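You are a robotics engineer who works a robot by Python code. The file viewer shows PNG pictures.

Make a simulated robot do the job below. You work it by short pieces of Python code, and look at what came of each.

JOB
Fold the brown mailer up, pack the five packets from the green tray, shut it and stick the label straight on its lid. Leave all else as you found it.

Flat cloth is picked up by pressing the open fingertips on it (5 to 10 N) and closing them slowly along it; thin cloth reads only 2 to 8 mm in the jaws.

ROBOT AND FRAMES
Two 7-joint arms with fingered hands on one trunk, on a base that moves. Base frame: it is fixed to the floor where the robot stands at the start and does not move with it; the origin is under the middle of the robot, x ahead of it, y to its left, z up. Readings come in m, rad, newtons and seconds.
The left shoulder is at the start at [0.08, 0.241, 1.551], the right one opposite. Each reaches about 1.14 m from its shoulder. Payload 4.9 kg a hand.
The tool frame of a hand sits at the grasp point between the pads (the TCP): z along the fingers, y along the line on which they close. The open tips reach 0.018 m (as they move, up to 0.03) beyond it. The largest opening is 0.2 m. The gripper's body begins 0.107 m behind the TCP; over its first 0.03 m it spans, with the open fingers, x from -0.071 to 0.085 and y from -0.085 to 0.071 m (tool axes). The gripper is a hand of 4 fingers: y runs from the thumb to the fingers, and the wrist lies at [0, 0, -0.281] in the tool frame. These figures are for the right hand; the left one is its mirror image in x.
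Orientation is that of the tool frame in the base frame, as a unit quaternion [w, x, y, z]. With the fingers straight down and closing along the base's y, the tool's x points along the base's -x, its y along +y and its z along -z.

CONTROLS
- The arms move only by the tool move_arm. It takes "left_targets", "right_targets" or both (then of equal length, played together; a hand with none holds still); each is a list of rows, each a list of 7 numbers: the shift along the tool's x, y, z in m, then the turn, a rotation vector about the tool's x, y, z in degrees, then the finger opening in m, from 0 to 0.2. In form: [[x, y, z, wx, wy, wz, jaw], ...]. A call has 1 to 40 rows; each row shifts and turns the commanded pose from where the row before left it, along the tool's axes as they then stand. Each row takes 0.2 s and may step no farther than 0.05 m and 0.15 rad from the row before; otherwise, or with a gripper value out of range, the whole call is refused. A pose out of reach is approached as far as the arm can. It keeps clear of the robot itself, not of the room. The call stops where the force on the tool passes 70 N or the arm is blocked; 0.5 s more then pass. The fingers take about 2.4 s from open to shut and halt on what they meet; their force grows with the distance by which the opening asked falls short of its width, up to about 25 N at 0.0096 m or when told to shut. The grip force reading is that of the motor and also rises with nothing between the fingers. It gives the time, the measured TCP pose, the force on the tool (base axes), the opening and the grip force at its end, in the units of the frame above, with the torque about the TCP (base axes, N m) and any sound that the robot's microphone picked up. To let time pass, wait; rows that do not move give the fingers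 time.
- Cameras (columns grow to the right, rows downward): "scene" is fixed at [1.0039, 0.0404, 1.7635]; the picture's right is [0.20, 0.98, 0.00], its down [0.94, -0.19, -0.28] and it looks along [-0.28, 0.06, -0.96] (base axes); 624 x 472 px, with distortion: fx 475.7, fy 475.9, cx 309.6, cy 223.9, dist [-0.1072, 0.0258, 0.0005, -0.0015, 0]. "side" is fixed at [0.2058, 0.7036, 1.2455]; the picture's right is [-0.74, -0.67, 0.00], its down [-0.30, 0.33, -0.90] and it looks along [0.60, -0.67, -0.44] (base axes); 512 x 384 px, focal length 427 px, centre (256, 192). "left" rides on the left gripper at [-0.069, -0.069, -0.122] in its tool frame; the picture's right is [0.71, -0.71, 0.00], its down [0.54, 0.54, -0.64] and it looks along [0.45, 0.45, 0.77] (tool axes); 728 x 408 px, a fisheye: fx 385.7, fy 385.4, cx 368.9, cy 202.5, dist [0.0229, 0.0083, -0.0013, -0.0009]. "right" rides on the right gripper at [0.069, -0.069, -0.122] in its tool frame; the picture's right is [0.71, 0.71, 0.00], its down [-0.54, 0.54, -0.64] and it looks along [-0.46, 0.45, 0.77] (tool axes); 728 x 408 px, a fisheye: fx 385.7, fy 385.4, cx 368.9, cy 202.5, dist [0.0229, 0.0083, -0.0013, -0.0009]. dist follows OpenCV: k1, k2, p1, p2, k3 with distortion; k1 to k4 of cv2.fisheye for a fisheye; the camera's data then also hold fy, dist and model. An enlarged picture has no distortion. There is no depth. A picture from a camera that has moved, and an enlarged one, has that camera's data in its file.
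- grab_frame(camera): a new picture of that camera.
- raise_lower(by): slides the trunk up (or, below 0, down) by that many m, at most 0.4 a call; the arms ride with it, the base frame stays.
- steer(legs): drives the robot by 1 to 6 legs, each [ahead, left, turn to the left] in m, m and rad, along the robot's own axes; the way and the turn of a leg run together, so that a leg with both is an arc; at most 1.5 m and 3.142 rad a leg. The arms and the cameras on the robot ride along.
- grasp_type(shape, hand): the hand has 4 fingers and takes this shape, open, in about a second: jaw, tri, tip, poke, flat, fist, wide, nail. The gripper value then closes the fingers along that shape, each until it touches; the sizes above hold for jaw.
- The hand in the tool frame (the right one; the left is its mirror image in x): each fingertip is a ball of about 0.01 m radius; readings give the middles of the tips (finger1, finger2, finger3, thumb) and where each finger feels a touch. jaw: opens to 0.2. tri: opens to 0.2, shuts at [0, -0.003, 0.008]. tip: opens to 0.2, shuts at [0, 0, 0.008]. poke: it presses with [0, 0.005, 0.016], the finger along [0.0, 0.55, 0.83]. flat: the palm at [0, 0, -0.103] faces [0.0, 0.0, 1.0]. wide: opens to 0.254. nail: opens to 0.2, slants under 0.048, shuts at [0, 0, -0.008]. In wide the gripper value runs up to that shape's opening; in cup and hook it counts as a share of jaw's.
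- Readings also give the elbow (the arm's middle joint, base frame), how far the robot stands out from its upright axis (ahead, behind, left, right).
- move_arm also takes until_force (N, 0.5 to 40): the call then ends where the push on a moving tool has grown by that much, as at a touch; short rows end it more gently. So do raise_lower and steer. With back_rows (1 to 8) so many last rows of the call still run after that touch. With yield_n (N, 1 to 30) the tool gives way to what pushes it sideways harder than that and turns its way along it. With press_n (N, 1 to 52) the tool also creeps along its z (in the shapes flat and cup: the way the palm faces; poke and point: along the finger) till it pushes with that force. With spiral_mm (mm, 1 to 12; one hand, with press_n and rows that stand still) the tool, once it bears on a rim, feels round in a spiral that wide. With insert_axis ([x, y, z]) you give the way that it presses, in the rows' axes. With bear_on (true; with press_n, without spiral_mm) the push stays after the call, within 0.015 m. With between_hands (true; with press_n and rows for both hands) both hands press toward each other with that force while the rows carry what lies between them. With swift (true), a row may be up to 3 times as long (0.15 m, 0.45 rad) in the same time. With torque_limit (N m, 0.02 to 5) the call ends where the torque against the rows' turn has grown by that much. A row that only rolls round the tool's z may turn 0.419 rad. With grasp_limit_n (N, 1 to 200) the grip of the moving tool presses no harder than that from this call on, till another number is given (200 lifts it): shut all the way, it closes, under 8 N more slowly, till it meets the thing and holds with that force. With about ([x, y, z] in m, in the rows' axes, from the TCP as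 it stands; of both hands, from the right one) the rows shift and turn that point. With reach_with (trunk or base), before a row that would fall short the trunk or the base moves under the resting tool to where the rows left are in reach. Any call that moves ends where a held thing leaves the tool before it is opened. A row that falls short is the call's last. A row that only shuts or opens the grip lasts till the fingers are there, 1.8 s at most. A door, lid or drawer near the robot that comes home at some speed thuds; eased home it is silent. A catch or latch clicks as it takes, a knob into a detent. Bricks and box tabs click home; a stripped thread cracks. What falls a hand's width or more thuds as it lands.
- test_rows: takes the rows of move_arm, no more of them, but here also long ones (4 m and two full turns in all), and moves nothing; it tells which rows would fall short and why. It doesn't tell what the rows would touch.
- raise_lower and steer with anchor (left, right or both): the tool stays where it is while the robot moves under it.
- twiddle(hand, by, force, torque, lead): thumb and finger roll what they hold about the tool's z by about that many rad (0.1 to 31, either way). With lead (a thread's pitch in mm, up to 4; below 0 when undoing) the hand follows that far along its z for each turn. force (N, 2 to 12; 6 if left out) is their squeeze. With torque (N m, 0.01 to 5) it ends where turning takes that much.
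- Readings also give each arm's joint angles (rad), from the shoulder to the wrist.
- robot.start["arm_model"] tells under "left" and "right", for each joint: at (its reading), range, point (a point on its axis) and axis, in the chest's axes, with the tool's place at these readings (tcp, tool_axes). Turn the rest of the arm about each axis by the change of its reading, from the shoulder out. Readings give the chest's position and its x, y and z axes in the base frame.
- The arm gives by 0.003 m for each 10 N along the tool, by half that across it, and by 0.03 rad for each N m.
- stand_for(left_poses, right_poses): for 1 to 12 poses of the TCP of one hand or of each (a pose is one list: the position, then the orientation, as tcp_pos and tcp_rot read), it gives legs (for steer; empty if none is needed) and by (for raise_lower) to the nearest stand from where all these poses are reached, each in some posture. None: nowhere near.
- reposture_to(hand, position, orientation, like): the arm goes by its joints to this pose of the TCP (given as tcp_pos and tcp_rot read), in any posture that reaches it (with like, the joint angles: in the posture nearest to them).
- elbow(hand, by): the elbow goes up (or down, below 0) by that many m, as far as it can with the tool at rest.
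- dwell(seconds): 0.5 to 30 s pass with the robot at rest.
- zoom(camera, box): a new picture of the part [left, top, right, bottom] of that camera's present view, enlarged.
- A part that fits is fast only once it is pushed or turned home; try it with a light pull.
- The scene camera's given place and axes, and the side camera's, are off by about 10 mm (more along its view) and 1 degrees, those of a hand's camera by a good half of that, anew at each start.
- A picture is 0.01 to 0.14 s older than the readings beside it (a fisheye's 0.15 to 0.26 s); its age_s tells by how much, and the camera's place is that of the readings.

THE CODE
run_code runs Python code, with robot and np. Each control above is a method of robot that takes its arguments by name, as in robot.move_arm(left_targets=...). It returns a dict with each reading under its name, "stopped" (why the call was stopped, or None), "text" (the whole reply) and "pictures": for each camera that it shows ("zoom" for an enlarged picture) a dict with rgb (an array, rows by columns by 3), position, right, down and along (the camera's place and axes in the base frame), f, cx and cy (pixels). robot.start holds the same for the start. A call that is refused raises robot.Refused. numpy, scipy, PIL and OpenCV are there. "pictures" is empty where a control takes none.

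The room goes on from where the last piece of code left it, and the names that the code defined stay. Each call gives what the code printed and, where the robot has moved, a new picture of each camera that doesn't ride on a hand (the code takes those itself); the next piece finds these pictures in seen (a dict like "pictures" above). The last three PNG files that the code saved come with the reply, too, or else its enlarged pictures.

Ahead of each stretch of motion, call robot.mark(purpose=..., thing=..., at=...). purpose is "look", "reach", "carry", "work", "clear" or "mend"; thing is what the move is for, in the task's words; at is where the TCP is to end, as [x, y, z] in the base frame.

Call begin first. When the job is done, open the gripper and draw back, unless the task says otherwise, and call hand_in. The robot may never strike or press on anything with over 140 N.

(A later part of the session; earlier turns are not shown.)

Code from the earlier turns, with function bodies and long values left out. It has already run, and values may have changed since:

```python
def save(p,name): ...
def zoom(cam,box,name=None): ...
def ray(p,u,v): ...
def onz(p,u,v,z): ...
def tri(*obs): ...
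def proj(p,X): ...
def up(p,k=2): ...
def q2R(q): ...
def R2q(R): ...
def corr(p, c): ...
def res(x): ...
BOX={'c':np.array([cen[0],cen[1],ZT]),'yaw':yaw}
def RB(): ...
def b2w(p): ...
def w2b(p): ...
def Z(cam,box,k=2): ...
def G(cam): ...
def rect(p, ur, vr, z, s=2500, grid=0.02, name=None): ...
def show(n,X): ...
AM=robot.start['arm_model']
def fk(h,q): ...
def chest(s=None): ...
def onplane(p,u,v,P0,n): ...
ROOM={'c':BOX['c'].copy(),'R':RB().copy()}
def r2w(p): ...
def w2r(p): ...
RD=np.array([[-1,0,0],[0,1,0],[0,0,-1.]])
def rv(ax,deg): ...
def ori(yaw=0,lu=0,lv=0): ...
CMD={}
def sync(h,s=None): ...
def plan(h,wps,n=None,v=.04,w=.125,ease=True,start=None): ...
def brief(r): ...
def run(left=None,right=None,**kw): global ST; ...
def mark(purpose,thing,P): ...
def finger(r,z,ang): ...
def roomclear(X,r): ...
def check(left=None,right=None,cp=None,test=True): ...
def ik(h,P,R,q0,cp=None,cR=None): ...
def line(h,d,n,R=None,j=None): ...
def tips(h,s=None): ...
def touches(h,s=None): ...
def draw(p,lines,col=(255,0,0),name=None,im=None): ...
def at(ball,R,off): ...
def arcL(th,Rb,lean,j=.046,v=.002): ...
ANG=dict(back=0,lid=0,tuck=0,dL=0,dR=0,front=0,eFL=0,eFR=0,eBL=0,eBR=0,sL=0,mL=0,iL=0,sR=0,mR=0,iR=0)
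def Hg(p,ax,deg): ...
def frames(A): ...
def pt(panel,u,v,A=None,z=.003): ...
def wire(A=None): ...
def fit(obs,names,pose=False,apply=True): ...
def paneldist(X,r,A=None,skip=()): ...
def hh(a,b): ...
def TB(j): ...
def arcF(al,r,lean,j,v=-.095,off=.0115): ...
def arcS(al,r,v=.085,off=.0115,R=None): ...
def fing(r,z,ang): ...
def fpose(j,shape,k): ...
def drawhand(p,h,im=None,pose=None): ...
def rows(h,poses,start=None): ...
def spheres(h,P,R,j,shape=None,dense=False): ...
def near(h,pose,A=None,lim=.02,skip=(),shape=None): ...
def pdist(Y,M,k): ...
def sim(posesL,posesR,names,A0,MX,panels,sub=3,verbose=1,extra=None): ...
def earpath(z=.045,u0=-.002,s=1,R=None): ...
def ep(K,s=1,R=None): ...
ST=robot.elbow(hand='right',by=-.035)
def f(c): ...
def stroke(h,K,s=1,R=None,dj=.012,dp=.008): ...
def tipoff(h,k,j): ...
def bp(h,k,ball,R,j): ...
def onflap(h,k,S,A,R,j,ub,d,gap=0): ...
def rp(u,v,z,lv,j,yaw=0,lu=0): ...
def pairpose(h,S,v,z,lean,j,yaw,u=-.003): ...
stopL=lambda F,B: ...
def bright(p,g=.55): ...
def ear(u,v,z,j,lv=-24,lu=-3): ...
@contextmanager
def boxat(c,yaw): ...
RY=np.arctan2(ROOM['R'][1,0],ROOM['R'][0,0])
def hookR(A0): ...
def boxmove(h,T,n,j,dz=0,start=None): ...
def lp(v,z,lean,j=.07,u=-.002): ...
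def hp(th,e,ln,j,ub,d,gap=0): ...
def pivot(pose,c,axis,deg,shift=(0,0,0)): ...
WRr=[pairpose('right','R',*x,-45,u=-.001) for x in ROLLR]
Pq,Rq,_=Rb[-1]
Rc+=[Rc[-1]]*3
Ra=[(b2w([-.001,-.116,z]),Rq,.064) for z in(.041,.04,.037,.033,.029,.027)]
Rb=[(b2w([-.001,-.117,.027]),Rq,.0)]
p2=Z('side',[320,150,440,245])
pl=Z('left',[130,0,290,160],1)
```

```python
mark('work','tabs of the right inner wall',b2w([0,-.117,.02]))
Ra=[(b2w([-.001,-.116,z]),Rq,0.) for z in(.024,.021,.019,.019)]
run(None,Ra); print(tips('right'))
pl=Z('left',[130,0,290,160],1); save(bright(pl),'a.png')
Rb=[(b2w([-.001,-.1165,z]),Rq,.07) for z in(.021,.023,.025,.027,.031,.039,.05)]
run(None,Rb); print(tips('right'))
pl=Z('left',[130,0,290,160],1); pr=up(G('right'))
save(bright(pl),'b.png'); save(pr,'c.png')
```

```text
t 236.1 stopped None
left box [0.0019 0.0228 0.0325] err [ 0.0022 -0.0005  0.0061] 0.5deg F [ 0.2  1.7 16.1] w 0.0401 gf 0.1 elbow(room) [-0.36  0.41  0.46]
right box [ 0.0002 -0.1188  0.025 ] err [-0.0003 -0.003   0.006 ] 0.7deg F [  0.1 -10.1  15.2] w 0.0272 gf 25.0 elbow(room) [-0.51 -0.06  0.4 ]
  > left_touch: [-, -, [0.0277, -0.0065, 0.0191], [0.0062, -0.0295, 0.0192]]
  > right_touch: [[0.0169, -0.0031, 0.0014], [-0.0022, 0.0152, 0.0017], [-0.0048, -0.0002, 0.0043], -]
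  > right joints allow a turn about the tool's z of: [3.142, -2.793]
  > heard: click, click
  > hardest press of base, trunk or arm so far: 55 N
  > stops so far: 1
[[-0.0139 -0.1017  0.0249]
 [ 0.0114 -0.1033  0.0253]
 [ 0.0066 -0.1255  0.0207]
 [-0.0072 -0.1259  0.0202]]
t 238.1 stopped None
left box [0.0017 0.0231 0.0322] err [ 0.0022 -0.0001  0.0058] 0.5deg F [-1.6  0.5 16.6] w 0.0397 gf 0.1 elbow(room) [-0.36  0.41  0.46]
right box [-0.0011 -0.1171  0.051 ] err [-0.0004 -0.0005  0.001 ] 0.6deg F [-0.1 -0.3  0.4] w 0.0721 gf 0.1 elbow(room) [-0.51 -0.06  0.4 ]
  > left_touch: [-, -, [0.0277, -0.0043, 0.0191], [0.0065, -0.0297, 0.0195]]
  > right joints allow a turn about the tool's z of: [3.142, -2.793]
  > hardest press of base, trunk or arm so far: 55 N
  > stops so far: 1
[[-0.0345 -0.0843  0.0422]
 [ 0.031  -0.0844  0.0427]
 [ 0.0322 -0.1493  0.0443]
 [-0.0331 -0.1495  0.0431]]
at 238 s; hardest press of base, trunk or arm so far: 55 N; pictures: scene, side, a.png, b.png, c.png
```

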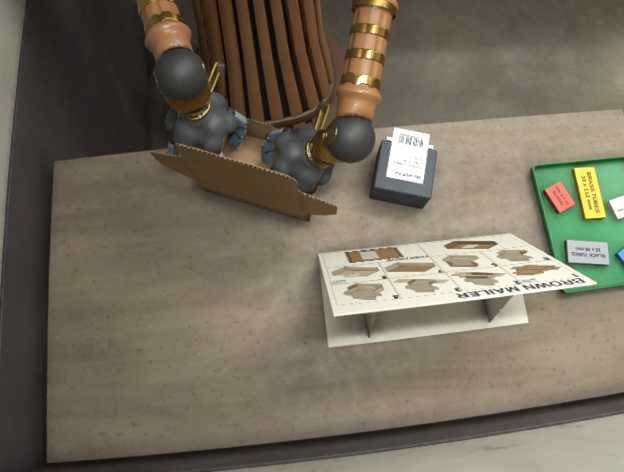

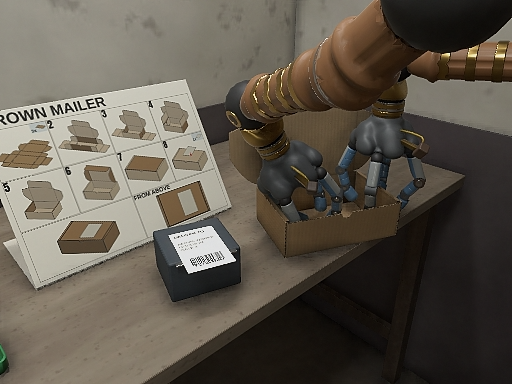

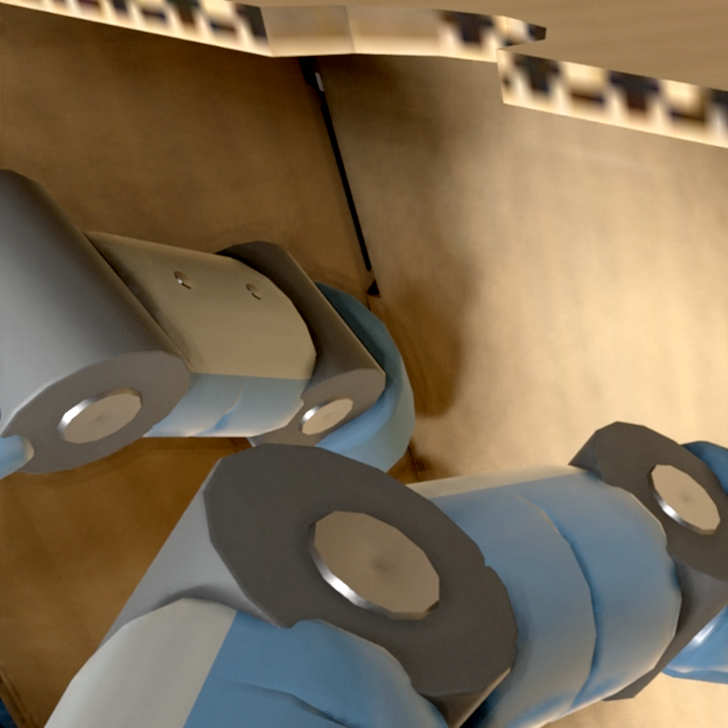

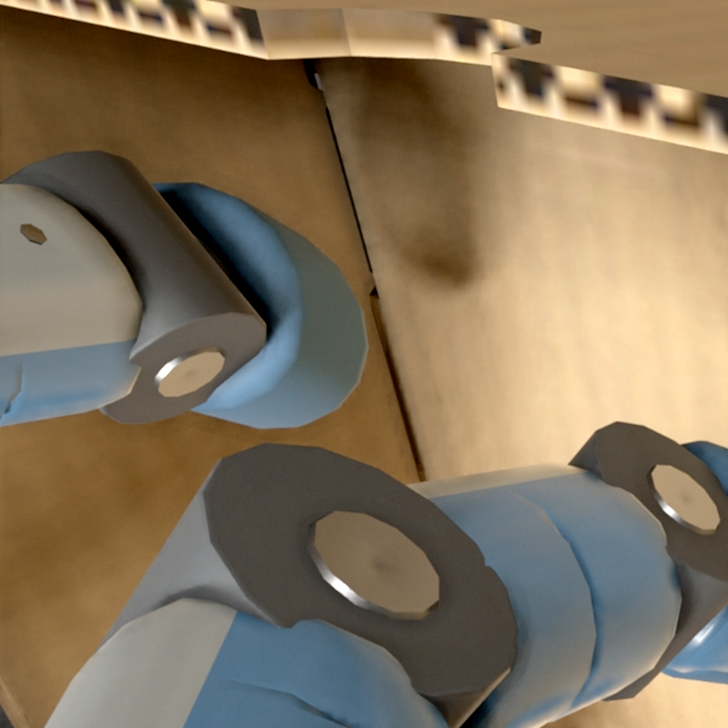

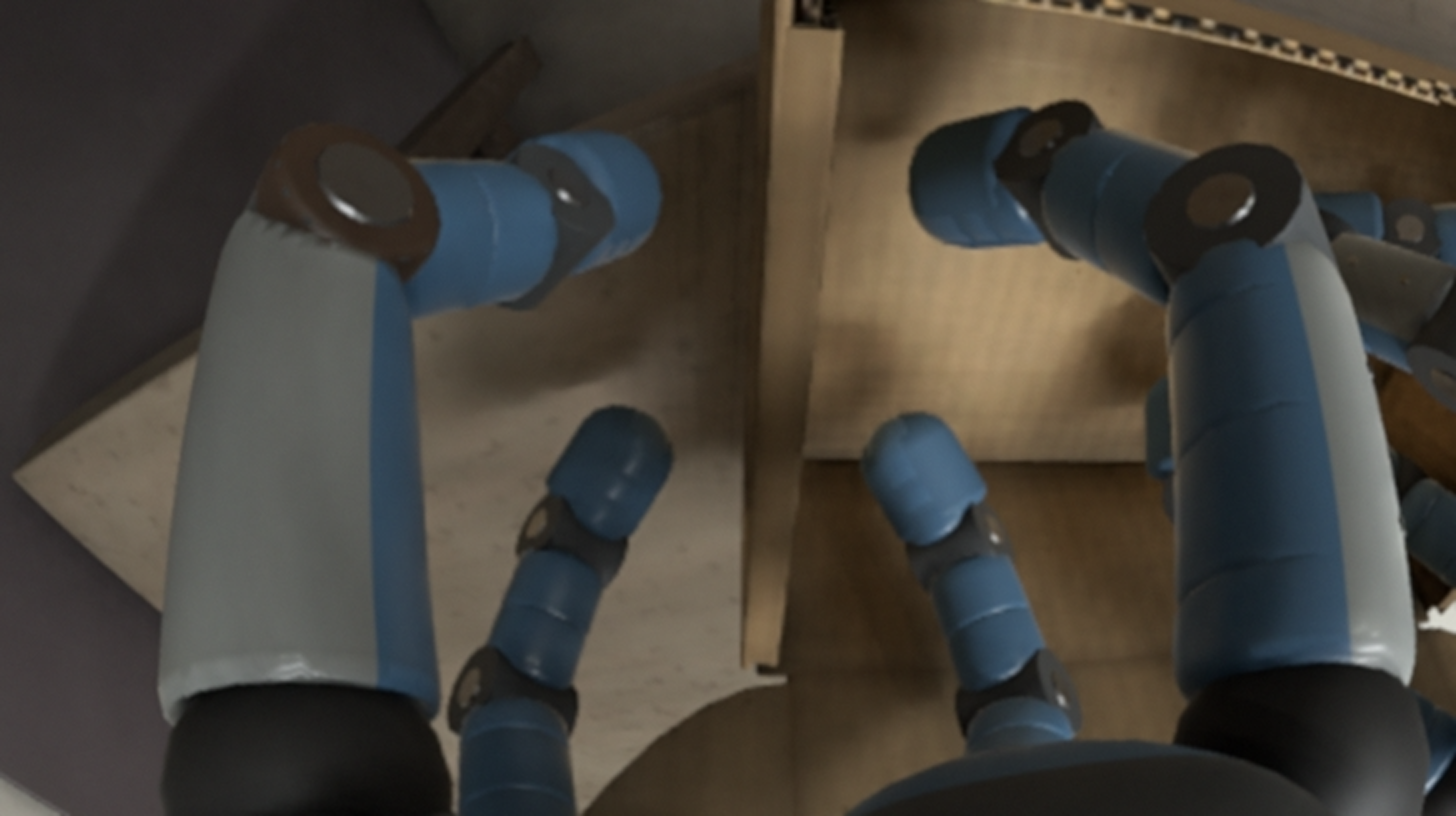

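```python
pt1=Z('scene',[510,145,624,300]); save(pt1,'a.png')
pc=Z('side',[0,70,240,290]); save(pc,'b.png')
print(pt1['rgb'].shape)
```

```text
(942, 1248, 3)
at 238 s; hardest press of base, trunk or arm so far: 55 N; pictures: a.png, b.png
```

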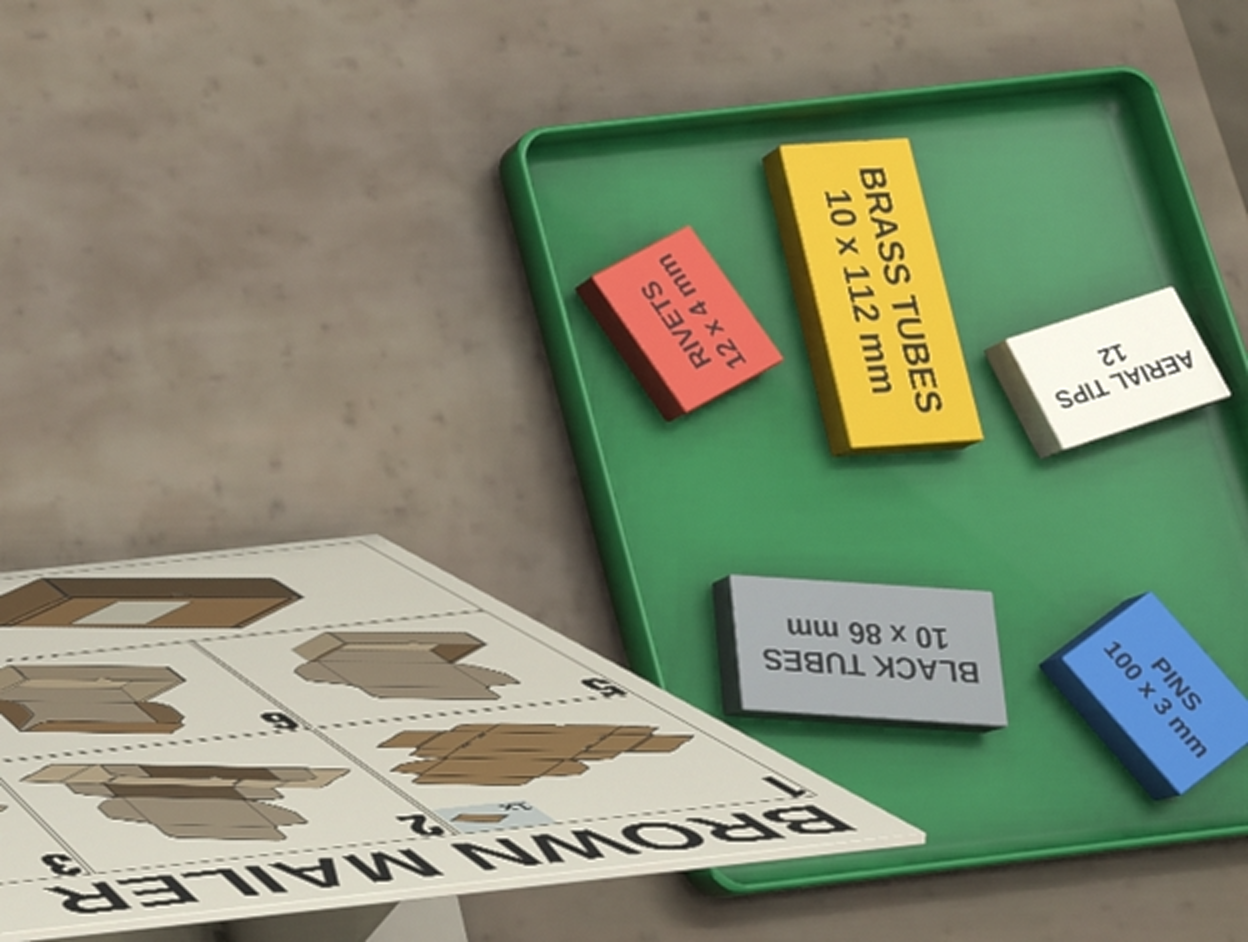

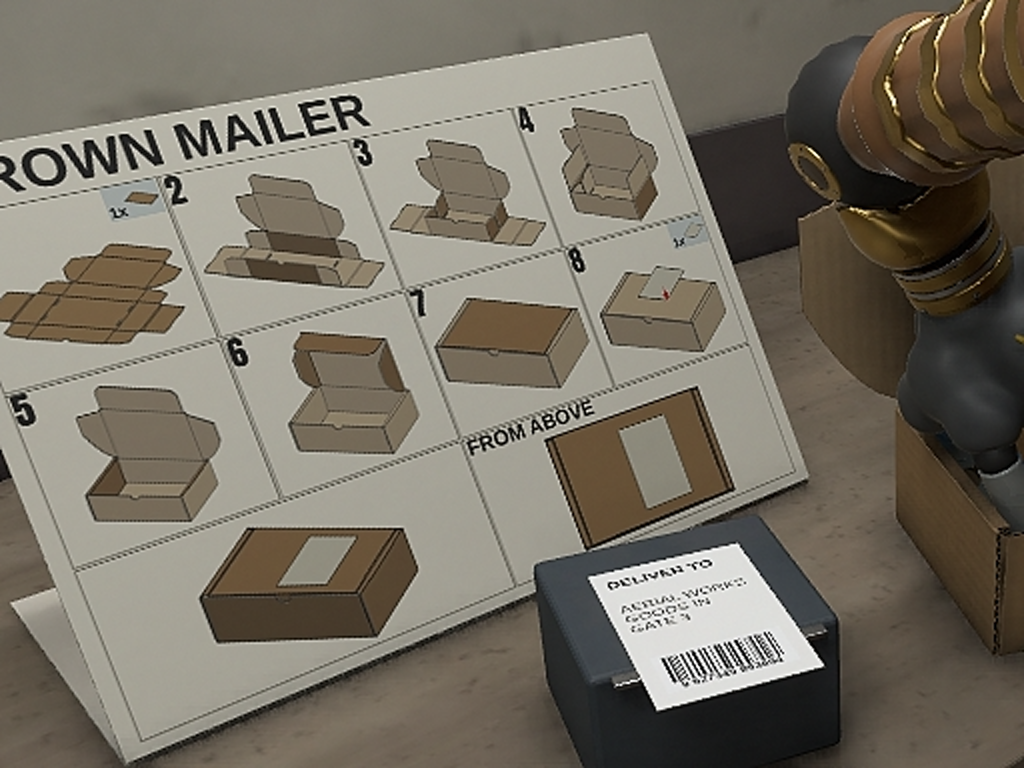

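```python
PK={'red':([(690,226),(783,359),(686,412),(590,280)],[((590,280),(577,289)),((686,412),(671,421))]),
'yellow':([(779,146),(908,139),(983,439),(851,447)],[((779,146),(763,158)),((851,447),(834,456))]),
'white':([(1006,339),(1172,287),(1231,396),(1062,450)],[((1006,339),(986,351)),((1062,450),(1041,459))]),
'grey':([(730,575),(992,592),(1006,727),(741,709)],[((730,575),(713,582)),((741,709),(724,714))]),
'blue':([(1060,660),(1151,592),(1271,727),(1179,795)],[((1060,660),(1040,665)),((1179,795),(1158,800))])}
ZF=.783; PKT={}
for k,(top,vs) in PK.items():
    hs=[]
    for t,b in vs:
        B=onz(pt1,*b,ZF); zs=np.arange(ZF,ZF+.05,.0002); hs.append(zs[np.argmin([np.linalg.norm(onz(pt1,*t,z)[:2]-B[:2]) for z in zs])]-ZF)
    h=np.mean(hs); C=np.array([onz(pt1,*t,ZF+h) for t in top]); e1=(C[1]-C[0]+C[2]-C[3])/2; e2=(C[3]-C[0]+C[2]-C[1])/2
    if np.linalg.norm(e1)<np.linalg.norm(e2): e1,e2=e2,e1
    a=(np.degrees(np.arctan2(e1[1],e1[0]))+90)%180-90
    PKT[k]=dict(c=C.mean(0)*[1,1,0]+[0,0,ZF],L=np.linalg.norm(e1),W=np.linalg.norm(e2),h=h,a=a)
    print(k,np.round(C.mean(0),3),'room',np.round(w2r(C.mean(0)),3),'L %.3f W %.3f'%(PKT[k]['L'],PKT[k]['W']),'h',np.round(hs,4),'ang %.1f'%a,'skew %.1f'%np.degrees(np.arccos(e1@e2/np.linalg.norm(e1)/np.linalg.norm(e2))))
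for px in[(524,138),(1140,70),(722,888),(1248,832),(1248,330)]: print(px,np.round(w2r(onz(pt1,*px,.80)),3))
print('card corners',np.round(w2r(onz(pt1,378,535,.78)),3),np.round(w2r(onz(pt1,925,835,.78+.264)),3))
B=onz(pt1,503,175,.78); print([ (z,np.round(onz(pt1,517,147,z)-B,4)) for z in(.795,.8,.805)])
```

```text
red [0.793 0.665 0.793] room [0.055 0.789 0.013] L 0.059 W 0.045 h [0.01   0.0108] ang 16.2 skew 90.1
yellow [0.797 0.739 0.794] room [0.052 0.863 0.014] L 0.118 W 0.049 h [0.0112 0.011 ] ang -7.9 skew 89.6
white [0.844 0.813 0.795] room [0.091 0.942 0.015] L 0.069 W 0.045 h [0.0124 0.0118] ang -84.4 skew 90.0
grey [0.925 0.684 0.794] room [0.185 0.822 0.014] L 0.094 W 0.049 h [0.0114 0.011 ] ang 74.3 skew 90.2
blue [0.962 0.784 0.794] room [0.211 0.924 0.014] L 0.059 W 0.045 h [0.0108 0.0108] ang 22.5 skew 89.1
(524, 138) [-0.02   0.742  0.02 ]
(1140, 70) [-0.023  0.981  0.02 ]
(722, 888) [0.263 0.745 0.02 ]
(1248, 832) [0.263 0.933 0.02 ]
(1248, 330) [0.083 0.99  0.02 ]
card corners [0.121 0.663 0.   ] [0.27  0.662 0.264]
[(0.795, array([-0.0054,  0.0001,  0.015 ])), (0.8, array([-0.0039, -0.0029,  0.02  ])), (0.805, array([-0.0024, -0.0058,  0.025 ]))]
at 238 s; hardest press of base, trunk or arm so far: 55 N; pictures: none, as the robot has not moved
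```

```python
for sh in('nail','tip'):
    try: print(sh,[[np.round(x,3).tolist() for x in fing(*fpose(.06,sh,k))] for k in(0,1)])
    except Exception as e: print(sh,e)
def pkpoly(k):
    p=PKT[k]; a=np.radians(p['a']); e1=np.array([np.cos(a),np.sin(a),0]); e2=np.array([-e1[1],e1[0],0])
    return w2r(np.array([p['c']+s*e1*p['L']/2+t*e2*p['W']/2 for s,t in((1,1),(-1,1),(-1,-1),(1,-1))]))[:,:2]
for px in[(527,150),(700,118),(1120,85),(1160,100),(1248,345),(660,680),(740,882),(1248,828)]: print(px,np.round(w2r(onz(pt1,*px,.797)),3))
for px in[(1108,105),(1230,440)]: print('floor edge',np.round(w2r(onz(pt1,*px,ZF)),3))
for k in PKT: print(k,np.round(pkpoly(k),3).tolist())
```

```text
nail [[[0.057, -0.109], [0.1, -0.064], [0.127, -0.031], [0.144, -0.012]], [[0.057, -0.109], [0.074, -0.049], [0.049, -0.015], [0.04, 0.008]]]
tip [[[0.057, -0.109], [0.1, -0.064], [0.127, -0.031], [0.144, -0.012]], [[0.057, -0.109], [0.074, -0.049], [0.049, -0.015], [0.04, 0.008]]]
(527, 150) [-0.016  0.744  0.017]
(700, 118) [-0.022  0.812  0.017]
(1120, 85) [-0.018  0.974  0.017]
(1160, 100) [-0.011  0.987  0.017]
(1248, 345) [0.088 0.991 0.017]
(660, 680) [0.188 0.743 0.017]
(740, 882) [0.261 0.753 0.017]
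(1248, 828) [0.261 0.936 0.017]
floor edge [-0.016  0.978  0.003]
floor edge [0.119 0.984 0.003]
red [[0.074, 0.821], [0.019, 0.799], [0.036, 0.757], [0.09, 0.779]]
yellow [[0.112, 0.885], [-0.007, 0.89], [-0.009, 0.841], [0.11, 0.836]]
white [[0.119, 0.912], [0.106, 0.98], [0.062, 0.971], [0.075, 0.903]]
grey [[0.168, 0.872], [0.152, 0.78], [0.201, 0.771], [0.217, 0.863]]
blue [[0.226, 0.957], [0.174, 0.929], [0.195, 0.89], [0.248, 0.918]]
at 238 s; hardest press of base, trunk or arm so far: 55 N; pictures: none, as the robot has not moved
```

```python
import itertools
def polyd(Q,P_):
    a=np.array(P_); e=np.roll(a,-1,0)-a; D=Q[:,None]-a; t=np.clip((D*e).sum(2)/(e*e).sum(1),0,1); d=np.linalg.norm(D-t[...,None]*e,axis=2).min(1)
    cr=e[:,0]*D[...,1]-e[:,1]*D[...,0]; d[(cr>=0).all(1)|(cr<=0).all(1)]*=-1; return d
TRAY=[-.016,.258,.749,.982]
def grips(k,others,top=3,mo=.024):
    p=PKT[k]; c=w2r(p['c'])[:2]; a=np.radians(p['a'])-RY; Pk=pkpoly(k); res=[]; O=[pkpoly(o) for o in others]
    e1=np.array([np.cos(a),np.sin(a)]); e2=np.array([-e1[1],e1[0]]); rs=np.arange(.1,.015,-.001)
    for dy in range(0,90,5):
        D=np.array([[np.cos(a+np.radians(dy+90*i)),np.sin(a+np.radians(dy+90*i))] for i in range(4)])
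        for ox in np.arange(-mo,mo+.001,.004):
            for oy in(-.004,0,.004):
                h=c+ox*e1+oy*e2; rc=[]
                for d in D:
                    i=np.argmax(polyd(h+rs[:,None]*d,Pk)<.0105); rc.append(rs[i])
                best=None
                for r in np.arange(max(rc)+.003,max(rc)+.016,.002):
                    T=h+r*D; own=polyd(T,Pk).min()-.0115
                    cl=min([polyd(T,o).min() for o in O]+[(T[:,0]-TRAY[0]).min(),(TRAY[1]-T[:,0]).min(),(T[:,1]-TRAY[2]).min(),(TRAY[3]-T[:,1]).min()])-.0115
                    if best is None or min(own,cl)>best[0]: best=(min(own,cl),r)
                res.append((min(best[0],.007)-.12*abs(ox)-.15*(max(rc)-min(rc)),best[0],dy,ox,oy,best[1],rc))
    res.sort(key=lambda x:-x[0])
    return [(round(x[1],4),x[2],round(x[3],3),x[4],round(2*(x[5]-.01),3),np.round(x[6],3).tolist()) for x in res[:top]]
allk=list(PKT)
for k in allk: print(k,'all present',grips(k,[o for o in allk if o!=k]))
print('yellow | white only',grips('yellow',['white']))
print('yellow | none',grips('yellow',[],1))
print('white | none',grips('white',[]))
print('white | yellow',grips('white',['yellow']))
print('red | none',grips('red',[]))
print('blue | none',grips('blue',[]))
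print('grey | none',grips('grey',[]))
```

```text
red all present [(np.float64(-0.0011), 20, np.float64(0.0), 0.004, np.float64(0.07), [0.042, 0.03, 0.042, 0.039]), (np.float64(-0.0012), 25, np.float64(0.0), 0.004, np.float64(0.072), [0.043, 0.031, 0.043, 0.04]), (np.float64(-0.0028), 15, np.float64(0.0), 0.004, np.float64(0.068), [0.041, 0.029, 0.041, 0.038])]
yellow all present [(np.float64(0.0071), 35, np.float64(0.02), 0, np.float64(0.132), [0.056, 0.042, 0.061, 0.042]), (np.float64(0.008), 35, np.float64(0.024), -0.004, np.float64(0.12), [0.055, 0.047, 0.054, 0.037]), (np.float64(0.0087), 35, np.float64(0.02), -0.004, np.float64(0.128), [0.059, 0.047, 0.054, 0.037])]
white all present [(np.float64(-0.0039), 35, np.float64(0.004), -0.004, np.float64(0.084), [0.049, 0.044, 0.049, 0.035]), (np.float64(-0.0055), 45, np.float64(0.008), 0, np.float64(0.078), [0.044, 0.046, 0.046, 0.044]), (np.float64(-0.0044), 35, np.float64(0.008), -0.004, np.float64(0.086), [0.045, 0.044, 0.05, 0.035])]
grey all present [(np.float64(0.0086), 45, np.float64(0.0), 0, np.float64(0.108), [0.049, 0.049, 0.049, 0.049]), (np.float64(0.0089), 45, np.float64(0.004), 0, np.float64(0.108), [0.049, 0.049, 0.049, 0.049]), (np.float64(0.0082), 45, np.float64(0.008), 0, np.float64(0.108), [0.049, 0.049, 0.049, 0.049])]
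blue all present [(np.float64(0.0033), 15, np.float64(0.0), 0.004, np.float64(0.072), [0.041, 0.029, 0.041, 0.038]), (np.float64(0.002), 15, np.float64(0.0), 0, np.float64(0.072), [0.041, 0.034, 0.041, 0.034]), (np.float64(0.0024), 20, np.float64(0.0), 0.004, np.float64(0.074), [0.042, 0.03, 0.042, 0.039])]
yellow | white only [(np.float64(0.0071), 35, np.float64(0.02), 0, np.float64(0.132), [0.056, 0.042, 0.061, 0.042]), (np.float64(0.008), 35, np.float64(0.024), -0.004, np.float64(0.12), [0.055, 0.047, 0.054, 0.037]), (np.float64(0.0087), 35, np.float64(0.02), -0.004, np.float64(0.128), [0.059, 0.047, 0.054, 0.037])]
yellow | none [(np.float64(0.0091), 45, np.float64(0.0), 0, np.float64(0.108), [0.049, 0.049, 0.049, 0.049])]
white | none [(np.float64(0.0072), 40, np.float64(0.024), -0.004, np.float64(0.098), [0.027, 0.048, 0.044, 0.03]), (np.float64(0.0049), 40, np.float64(0.02), -0.004, np.float64(0.094), [0.032, 0.048, 0.044, 0.033]), (np.float64(0.0052), 35, np.float64(0.02), -0.004, np.float64(0.102), [0.03, 0.044, 0.05, 0.033])]
white | yellow [(np.float64(-0.0039), 35, np.float64(0.004), -0.004, np.float64(0.084), [0.049, 0.044, 0.049, 0.035]), (np.float64(-0.0055), 45, np.float64(0.008), 0, np.float64(0.078), [0.044, 0.046, 0.046, 0.044]), (np.float64(-0.0044), 35, np.float64(0.008), -0.004, np.float64(0.086), [0.045, 0.044, 0.05, 0.035])]
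red | none [(np.float64(-0.0011), 20, np.float64(0.0), 0.004, np.float64(0.07), [0.042, 0.03, 0.042, 0.039]), (np.float64(-0.0012), 25, np.float64(0.0), 0.004, np.float64(0.072), [0.043, 0.031, 0.043, 0.04]), (np.float64(-0.0028), 15, np.float64(0.0), 0.004, np.float64(0.068), [0.041, 0.029, 0.041, 0.038])]
blue | none [(np.float64(0.0033), 15, np.float64(0.0), 0.004, np.float64(0.072), [0.041, 0.029, 0.041, 0.038]), (np.float64(0.002), 15, np.float64(0.0), 0, np.float64(0.072), [0.041, 0.034, 0.041, 0.034]), (np.float64(0.0024), 20, np.float64(0.0), 0.004, np.float64(0.074), [0.042, 0.03, 0.042, 0.039])]
grey | none [(np.float64(0.0086), 45, np.float64(0.0), 0, np.float64(0.108), [0.049, 0.049, 0.049, 0.049]), (np.float64(0.0089), 45, np.float64(0.004), 0, np.float64(0.108), [0.049, 0.049, 0.049, 0.049]), (np.float64(0.0082), 45, np.float64(0.008), 0, np.float64(0.108), [0.049, 0.049, 0.049, 0.049])]
at 238 s; hardest press of base, trunk or arm so far: 55 N; pictures: none, as the robot has not moved
```

```python
import inspect
p=G('scene'); 
from PIL import Image
Image.fromarray(p['rgb']).resize((1248,944),Image.LANCZOS).save('a_scene.png')
p=G('side'); Image.fromarray(p['rgb']).resize((1024,768),Image.LANCZOS).save('a_side.png')
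print(ST['text'])
```

```text
t: 238.1
left_tcp_pos: [0.619, 0.0611, 0.8122]
left_tcp_rot: [0.212, 0.953, 0.148, -0.157]
left_contact_force: [-1.2, 1.2, 16.6]
left_torque: [0.29, 0.06, 0.03]
left_grip_width: 0.0397
left_gripper_force: 0.1
left_shape: wide
left_fingertips: [[-0.0301, 0.0, 0.0083], [-0.0003, 0.029, 0.008], [0.0306, 0.0, 0.0082], [0.0004, -0.0283, 0.0077]]
left_touch: [-, -, [0.0277, -0.0043, 0.0191], [0.0065, -0.0297, 0.0195]]
left_joint angles: [-0.049, 0.445, -0.469, 0.791, 0.764, -1.293, -1.044]
left_elbow: [0.3378, 0.3265, 1.2419]
right_tcp_pos: [0.5493, -0.0606, 0.831]
right_tcp_rot: [0.002, 0.597, 0.802, -0.004]
right_contact_force: [-0.2, -0.2, 0.4]
right_torque: [-0.03, 0.0, -0.03]
right_grip_width: 0.0721
right_gripper_force: 0.1
right_shape: wide
right_fingertips: [[0.0469, -0.0001, 0.0084], [0.0002, 0.0458, 0.0081], [-0.0463, 0.0005, 0.0071], [0.0, -0.0455, 0.0081]]
right_joint angles: [-0.134, -0.024, -0.023, 1.531, -0.009, -1.508, -0.131]
right_elbow: [0.1447, -0.1225, 1.1808]
right joints allow a turn about the tool's z of: [3.142, -2.793]
trunk travel left (down, up): [-0.648, 0.192]
robot x, y, heading: [0.0335, 0.1084, 0.003]
stands out: [0.705, 0.3, 0.323, 0.329]
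chest position: [0.0387, 0.1127, 1.6304]
chest axes: [[1.0, 0.002, -0.0023], [-0.002, 1.0, 0.0001], [0.0023, -0.0001, 1.0]]
hardest press of base, trunk or arm so far: 55 N
stops so far: 1
at 238 s; hardest press of base, trunk or arm so far: 55 N; pictures: a_scene.png, a_side.png
```

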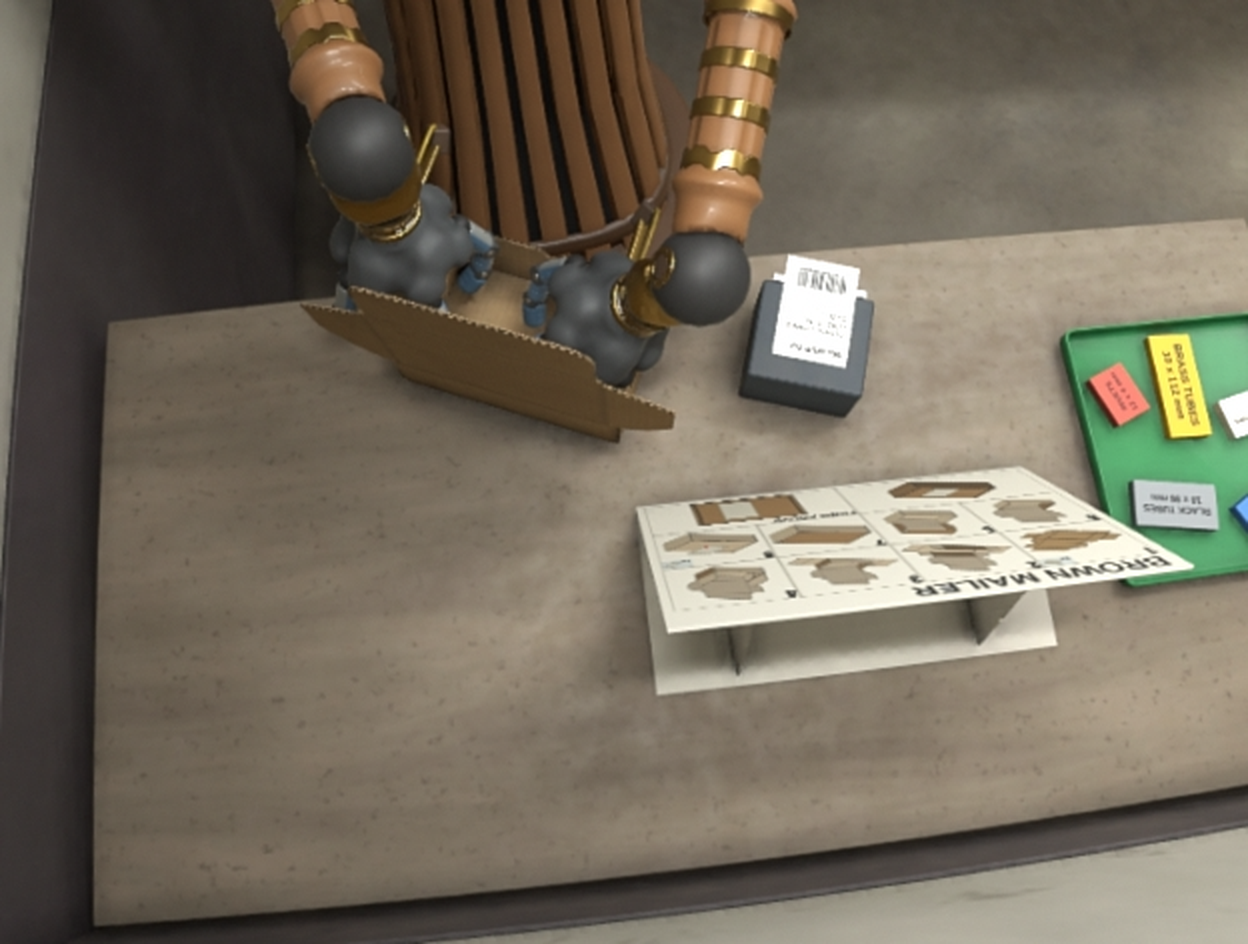

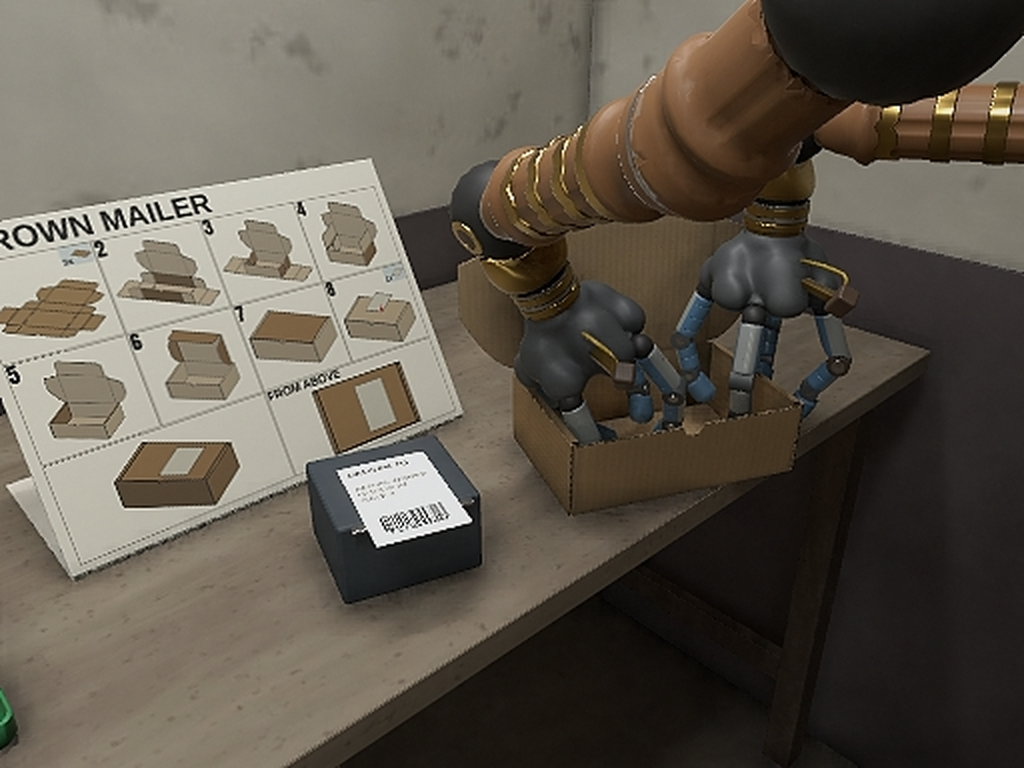

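```python
z1=Z('side',[0,70,240,290]); z2=Z('side',[70,150,140,215]); z3=Z('side',[150,125,235,235])
```

```text
at 238 s; hardest press of base, trunk or arm so far: 55 N; pictures: 383_zoom.png, 384_zoom.png, 385_zoom.png
```

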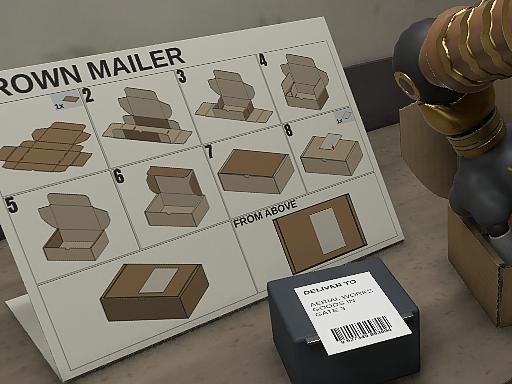

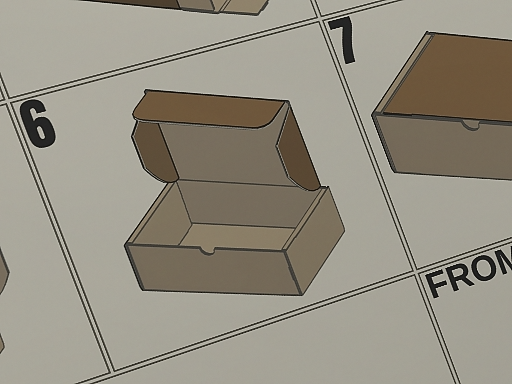

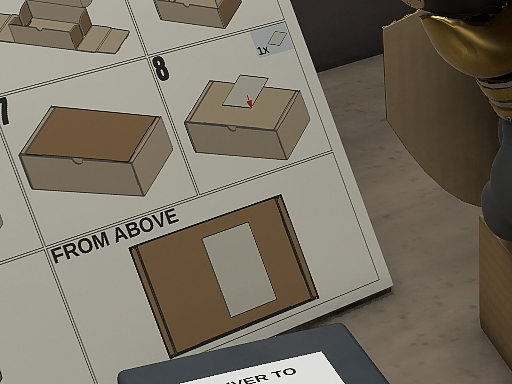

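```python
print(PKT, ZF, TRAY)
print(AM['left']['range'], AM['left']['point'][0], AM['left']['point'][3],AM['left']['point'][5])
TB=(r2w([-.04,.13,0]),RY)
print('target box',TB)
def oriw(yawdeg): return rv([0,0,1],yawdeg)@RD
PL=[]
for k,p in PKT.items(): PL.append((k,np.r_[p['c'][:2],ZF+.019],oriw(-135)))
with boxat(*TB):
    for v in(-.045,.045):
        PL.append(('box%.2f'%v,b2w([0,v,.022]),ori(-135))); PL.append(('boxup%.2f'%v,b2w([0,v,.13]),ori(-135)))
from scipy.spatial.transform import Rotation as Rot
def R2q(R): q=Rot.from_matrix(R).as_quat(); return [q[3],q[0],q[1],q[2]]
print(robot.stand_for(left_poses=[[*map(float,P),*map(float,R2q(R))] for k,P,R in PL])['text'])
for bx,by,cz in[(.2,.27,1.38),(.2,.3,1.45),(.2,.35,1.5),(.2,.35,1.55),(.22,.4,1.6),(.15,.3,1.38)]:
    print(bx,by,cz)
    for k,P,R in PL:
        q,e,pts=ik('left',P,R,ST['left_joint angles'],cp=np.array([bx+.005,by+.004,cz]),cR=np.eye(3)); q,e,pts=ik('left',P,R,q,cp=np.array([bx+.005,by+.004,cz]),cR=np.eye(3))
        print('   ',k,np.round(q,2),round(e,3),np.round(pts[3],2))
```

```text
{'red': {'c': array([0.7931, 0.6651, 0.783 ]), 'L': np.float64(0.0587095649475788), 'W': np.float64(0.04486620991439038), 'h': np.float64(0.010399999999998855), 'a': np.float64(16.226373968954647)}, 'yellow': {'c': array([0.7973, 0.7388, 0.783 ]), 'L': np.float64(0.11845998960597533), 'W': np.float64(0.04920593039761848), 'h': np.float64(0.011099999999998778), 'a': np.float64(-7.932094875968247)}, 'white': {'c': array([0.8439, 0.8133, 0.783 ]), 'L': np.float64(0.06889045393275718), 'W': np.float64(0.044577064523833365), 'h': np.float64(0.012099999999998667), 'a': np.float64(-84.43064168143454)}, 'grey': {'c': array([0.9254, 0.6845, 0.783 ]), 'L': np.float64(0.09385160667123961), 'W': np.float64(0.04932772335032039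), 'h': np.float64(0.011199999999998766), 'a': np.float64(74.32109545834356)}, 'blue': {'c': array([0.9619, 0.7835, 0.783 ]), 'L': np.float64(0.059292903460589796), 'W': np.float64(0.044917174278769983), 'h': np.float64(0.01079999999999881), 'a': np.float64(22.484621820222515)}} 0.783 [-0.016, 0.258, 0.749, 0.982]
[[-1.8675, 1.8675], [-1.15192, 2.16421], [-2.56563, 2.56563], [0.03491, 2.56563], [-2.86234, 2.86234], [-2.00713, 2.00713], [-3.00197, 3.00197]] [0.0753, 0.2416, 0.1106] [0.1693, 0.2287, -0.4388] [0.5552, 0.171, -0.2979]
target box (array([0.6334, 0.0186, 0.78  ]), np.float64(-0.0993452716475048))
legs: [[0.225, 0.15, 0.0]]
by: -0.4
0.2 0.27 1.38
    red [ 0.36  0.22 -0.09  1.76  0.02 -1.99 -1.05] 0 [0.41 0.56 0.95]
    yellow [ 0.48  0.28 -0.09  1.68  0.03 -1.96 -1.17] 0 [0.43 0.59 0.96]
    white [ 0.57  0.45 -0.13  1.43  0.06 -1.88 -1.23] 0 [0.48 0.64 1.  ]
    grey [ 0.36  0.52 -0.16  1.32  0.08 -1.84 -0.99] 0 [0.53 0.6  1.01]
    blue [ 0.47  0.7  -0.19  1.03  0.12 -1.71 -1.09] 0 [0.57 0.65 1.06]
    box-0.04 [-0.76  0.48 -0.35  1.41  0.17 -1.86  0.24] 0 [0.45 0.34 1.  ]
    boxup-0.04 [-0.47  0.67 -0.8   1.56  0.52 -2.01  0.5 ] 0 [0.54 0.35 1.05]
    box0.04 [-0.54  0.34 -0.47  1.64  0.16 -1.94  0.16] 0 [0.43 0.41 0.97]
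    boxup0.04 [-0.11  0.68 -1.13  1.78  0.69 -2.01  0.58] 0 [0.57 0.45 1.05]
0.2 0.3 1.45
    red [ 0.3   0.17 -0.08  1.66  0.01 -1.83 -1.  ] 0 [0.39 0.58 1.02]
    yellow [ 0.42  0.23 -0.08  1.59  0.02 -1.81 -1.13] 0 [0.41 0.6  1.02]
    white [ 0.53  0.39 -0.12  1.35  0.04 -1.74 -1.2 ] 0 [0.47 0.65 1.05]
    grey [ 0.31  0.49 -0.16  1.21  0.07 -1.69 -0.95] 0 [0.52 0.61 1.07]
    blue [ 0.42  0.67 -0.19  0.9   0.11 -1.57 -1.06] 0 [0.57 0.67 1.13]
    box-0.04 [-0.87  0.52 -0.25  1.17  0.13 -1.67  0.22] 0 [0.44 0.34 1.08]
    boxup-0.04 [-0.81  0.56 -0.33  1.37  0.18 -1.91  0.27] 0 [0.46 0.34 1.09]
    box0.04 [-0.7   0.35 -0.32  1.43  0.11 -1.76  0.14] 0 [0.42 0.41 1.04]
    boxup0.04 [-0.6   0.42 -0.45  1.62  0.2  -2.    0.21] 0 [0.45 0.41 1.06]
0.2 0.35 1.5
    red [ 0.22  0.14 -0.09  1.58  0.01 -1.72 -0.91] 0 [0.38 0.61 1.06]
    yellow [ 0.34  0.18 -0.08  1.52  0.01 -1.71 -1.04] 0 [0.4  0.63 1.07]
    white [ 0.45  0.34 -0.11  1.3   0.04 -1.65 -1.13] 0 [0.45 0.67 1.09]
    grey [ 0.23  0.47 -0.16  1.12  0.07 -1.58 -0.88] 0 [0.51 0.64 1.12]
    blue [ 0.35  0.64 -0.19  0.83  0.11 -1.46 -1.  ] 0 [0.57 0.69 1.17]
    box-0.04 [-0.95  0.67 -0.25  0.79  0.16 -1.45  0.25] 0 [0.45 0.34 1.17]
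    boxup-0.04 [-0.91  0.65 -0.27  1.1   0.17 -1.73  0.27] 0 [0.46 0.35 1.17]
    box0.04 [-0.82  0.45 -0.26  1.16  0.11 -1.59  0.17] 0 [0.43 0.42 1.11]
    boxup0.04 [-0.72  0.47 -0.38  1.4   0.18 -1.84  0.23] 0 [0.45 0.43 1.12]
0.2 0.35 1.55
    red [ 0.22  0.14 -0.09  1.46  0.01 -1.6  -0.91] 0 [0.38 0.61 1.11]
    yellow [ 0.34  0.18 -0.08  1.4   0.01 -1.58 -1.04] 0 [0.4  0.63 1.12]
    white [ 0.45  0.35 -0.12  1.17  0.04 -1.52 -1.13] 0 [0.46 0.67 1.15]
    grey [ 0.23  0.49 -0.17  0.96  0.08 -1.45 -0.88] 0 [0.52 0.64 1.18]
    blue [ 0.34  0.71 -0.21  0.59  0.14 -1.29 -1.  ] 0 [0.59 0.69 1.24]
    box-0.04 [-0.98  0.75 -0.27  0.52  0.2  -1.26  0.24] 0 [0.46 0.31 1.25]
    boxup-0.04 [-0.87  0.65 -0.38  0.98  0.23 -1.6   0.3 ] 0 [0.46 0.35 1.22]
    box0.04 [-0.76  0.48 -0.39  1.01  0.18 -1.46  0.21] 0 [0.44 0.42 1.17]
    boxup0.04 [-0.78  0.45 -0.31  1.3   0.14 -1.73  0.19] 0 [0.44 0.43 1.17]
0.22 0.4 1.6
    red [ 0.13  0.1  -0.1   1.39  0.01 -1.49 -0.82] 0 [0.39 0.65 1.16]
    yellow [ 0.26  0.13 -0.08  1.35  0.01 -1.48 -0.96] 0 [0.4  0.67 1.16]
    white [ 0.38  0.28 -0.11  1.14  0.03 -1.43 -1.06] 0 [0.46 0.7  1.18]
    grey [ 0.15  0.45 -0.17  0.89  0.08 -1.34 -0.8 ] 0 [0.53 0.67 1.22]
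    blue [ 0.27  0.66 -0.21  0.54  0.13 -1.19 -0.94] 0 [0.6  0.72 1.27]
    box-0.04 [-1.07  0.81 -0.25  0.3   0.2  -1.03  0.27] 0.037 [0.46 0.33 1.32]
    boxup-0.04 [-1.05  0.82 -0.24  0.52  0.18 -1.33  0.29] 0 [0.47 0.33 1.33]
    box0.04 [-0.96  0.65 -0.26  0.57  0.17 -1.21  0.22] 0 [0.47 0.39 1.27]
    boxup0.04 [-0.84  0.54 -0.38  1.04  0.19 -1.55  0.28] 0 [0.47 0.44 1.24]
0.15 0.3 1.38
    red [ 0.31  0.31 -0.12  1.64  0.04 -1.95 -0.96] 0 [0.4  0.59 0.97]
    yellow [ 0.42  0.36 -0.12  1.57  0.04 -1.93 -1.08] 0 [0.41 0.62 0.98]
    white [ 0.51  0.53 -0.15  1.31  0.08 -1.84 -1.14] 0 [0.46 0.67 1.01]
    grey [ 0.3   0.63 -0.18  1.14  0.11 -1.77 -0.92] 0 [0.52 0.63 1.04]
    blue [ 0.4   0.82 -0.21  0.8   0.15 -1.61 -1.03] 0 [0.56 0.68 1.11]
    box-0.04 [-0.79  0.61 -0.3   1.2   0.18 -1.78  0.19] 0 [0.43 0.33 1.04]
    boxup-0.04 [-0.75  0.68 -0.34  1.36  0.24 -2.    0.24] 0 [0.45 0.32 1.06]
    box0.04 [-0.63  0.45 -0.35  1.45  0.16 -1.88  0.11] 0 [0.41 0.4  1.  ]
    boxup0.04 [-0.28  0.67 -0.88  1.6   0.56 -2.01  0.41] 0 [0.51 0.43 1.05]
at 238 s; hardest press of base, trunk or arm so far: 55 N; pictures: scene, side
```

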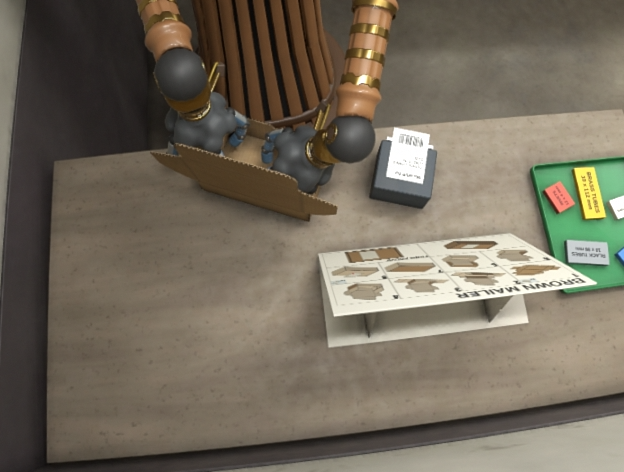

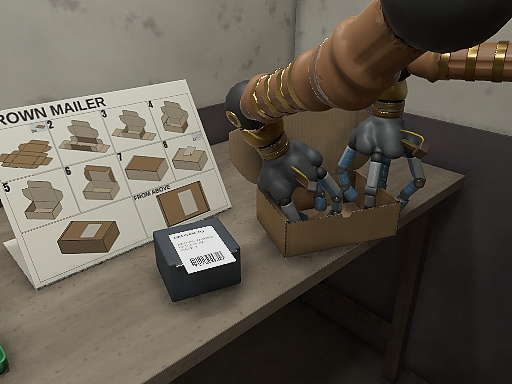

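```python
A_=dict(ANG)
def oriR(yaw,lu=0,lv=0):
    with boxat(ROOM['c'],RY): return ori(yaw,lu,lv)
DR=np.array([.167,.212,-.10])
Ppic=r2w([.05,.84,.16])
print('grey room',w2r(PKT['grey']['c']))
P0,R0,j0=CMD['left']; print(w2b(P0),j0, w2b(CMD['right'][0]),CMD['right'][2])
Lw=[(P0+[0,0,.022],ori(-135,0,27),.04),(b2w([-.004,.022,.10]),ori(-135,0,12),.04),(b2w([-.03,.07,.16]),ori(-130,0,3),.05),(r2w([-.085,.36,.22]),oriR(-143),.08),(Ppic-DR,oriR(-145),.13)]
Lp=plan('left',Lw,v=.04)
Rc=line('right',[0,0,0],4,j=.015); Rc=Rc+[Rc[-1]]*4
Rm,bx=boxmove('right',TB,11,.015,start=Rc[-1])
Rp=Rc+Rm; bxs=[(BOX['c'].copy(),BOX['yaw'])]*len(Rc)+bx
print(len(Lp),len(Rp))
for i,p in enumerate(Lp):
    with boxat(*bxs[min(i,len(bxs)-1)]): print(i,np.round(w2b(p[0]),3),near('left',p,lim=.025))
check(Lp,Rp)
```

```text
grey room [0.1845 0.8215 0.003 ]
[-0.0003  0.0221  0.0264] 0.04 [-0.001  -0.1165  0.05  ] 0.07
18 19
0 [-0.     0.022  0.046] {'base': (0.015, 'f3tip'), 'back': (0.019, 'f3pip'), 'front': (0.016, 'thpip'), 'lid': (0.021, 'f3pip'), 'eBL': (0.013, 'f3p3'), 'eFL': (0.014, 'thp3'), 'sL': (0.015, 'f3p3'), 'mL': (0.009, 'f3p3'), 'iL': (0.009, 'f3p3')}
1 [-0.001  0.022  0.061] {'back': (0.021, 'f3pip'), 'front': (0.017, 'thpip'), 'lid': (0.021, 'f3pip'), 'eBL': (0.019, 'f3pip'), 'eFL': (0.019, 'thpip'), 'sL': (0.022, 'f3pip'), 'mL': (0.015, 'f3pip'), 'iL': (0.015, 'f3pip')}
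2 [-0.002  0.022  0.076] {'lid': (0.024, 'f3pip')}
3 [-0.004  0.022  0.092] {}
4 [-0.007  0.027  0.115] {}
5 [-0.02   0.052  0.145] {}
6 [-0.037  0.082  0.169] {}
7 [-0.056  0.116  0.191] {}
8 [-0.077  0.156  0.208] {}
9 [-0.094  0.197  0.221] {}
10 [-0.107  0.24   0.232] {}
11 [-0.114  0.283  0.241] {}
12 [-0.113  0.325  0.248] {}
13 [-0.106  0.365  0.253] {}
14 [-0.095  0.4    0.256] {}
15 [-0.083  0.431  0.259] {}
16 [-0.072  0.457  0.26 ] {}
17 [-0.063  0.48   0.26 ] {}
rows 19 {('left', 'table'): (0.018, 0), ('right', 'table'): (0.031, 0), 'hands': (0.035, 4)}
  q end {'left': array([ 0.27,  0.22,  0.02,  1.74, -0.01, -1.96, -1.35]), 'right': array([-0.06,  0.13,  0.  ,  1.34,  0.  , -1.47, -0.63])}
  test: every row is in reach
left fingertips at the last pose, as now bent (base frame): [[0.599, 0.489, 1.031], [0.64, 0.478, 1.031], [0.652, 0.518, 1.031], [0.611, 0.529, 1.031]]
right fingertips at the last pose, as now bent (base frame): [[0.592, -0.062, 0.823], [0.657, -0.069, 0.823], [0.651, -0.134, 0.824], [0.587, -0.127, 0.824]]
at 238 s; hardest press of base, trunk or arm so far: 55 N; pictures: scene, side
```

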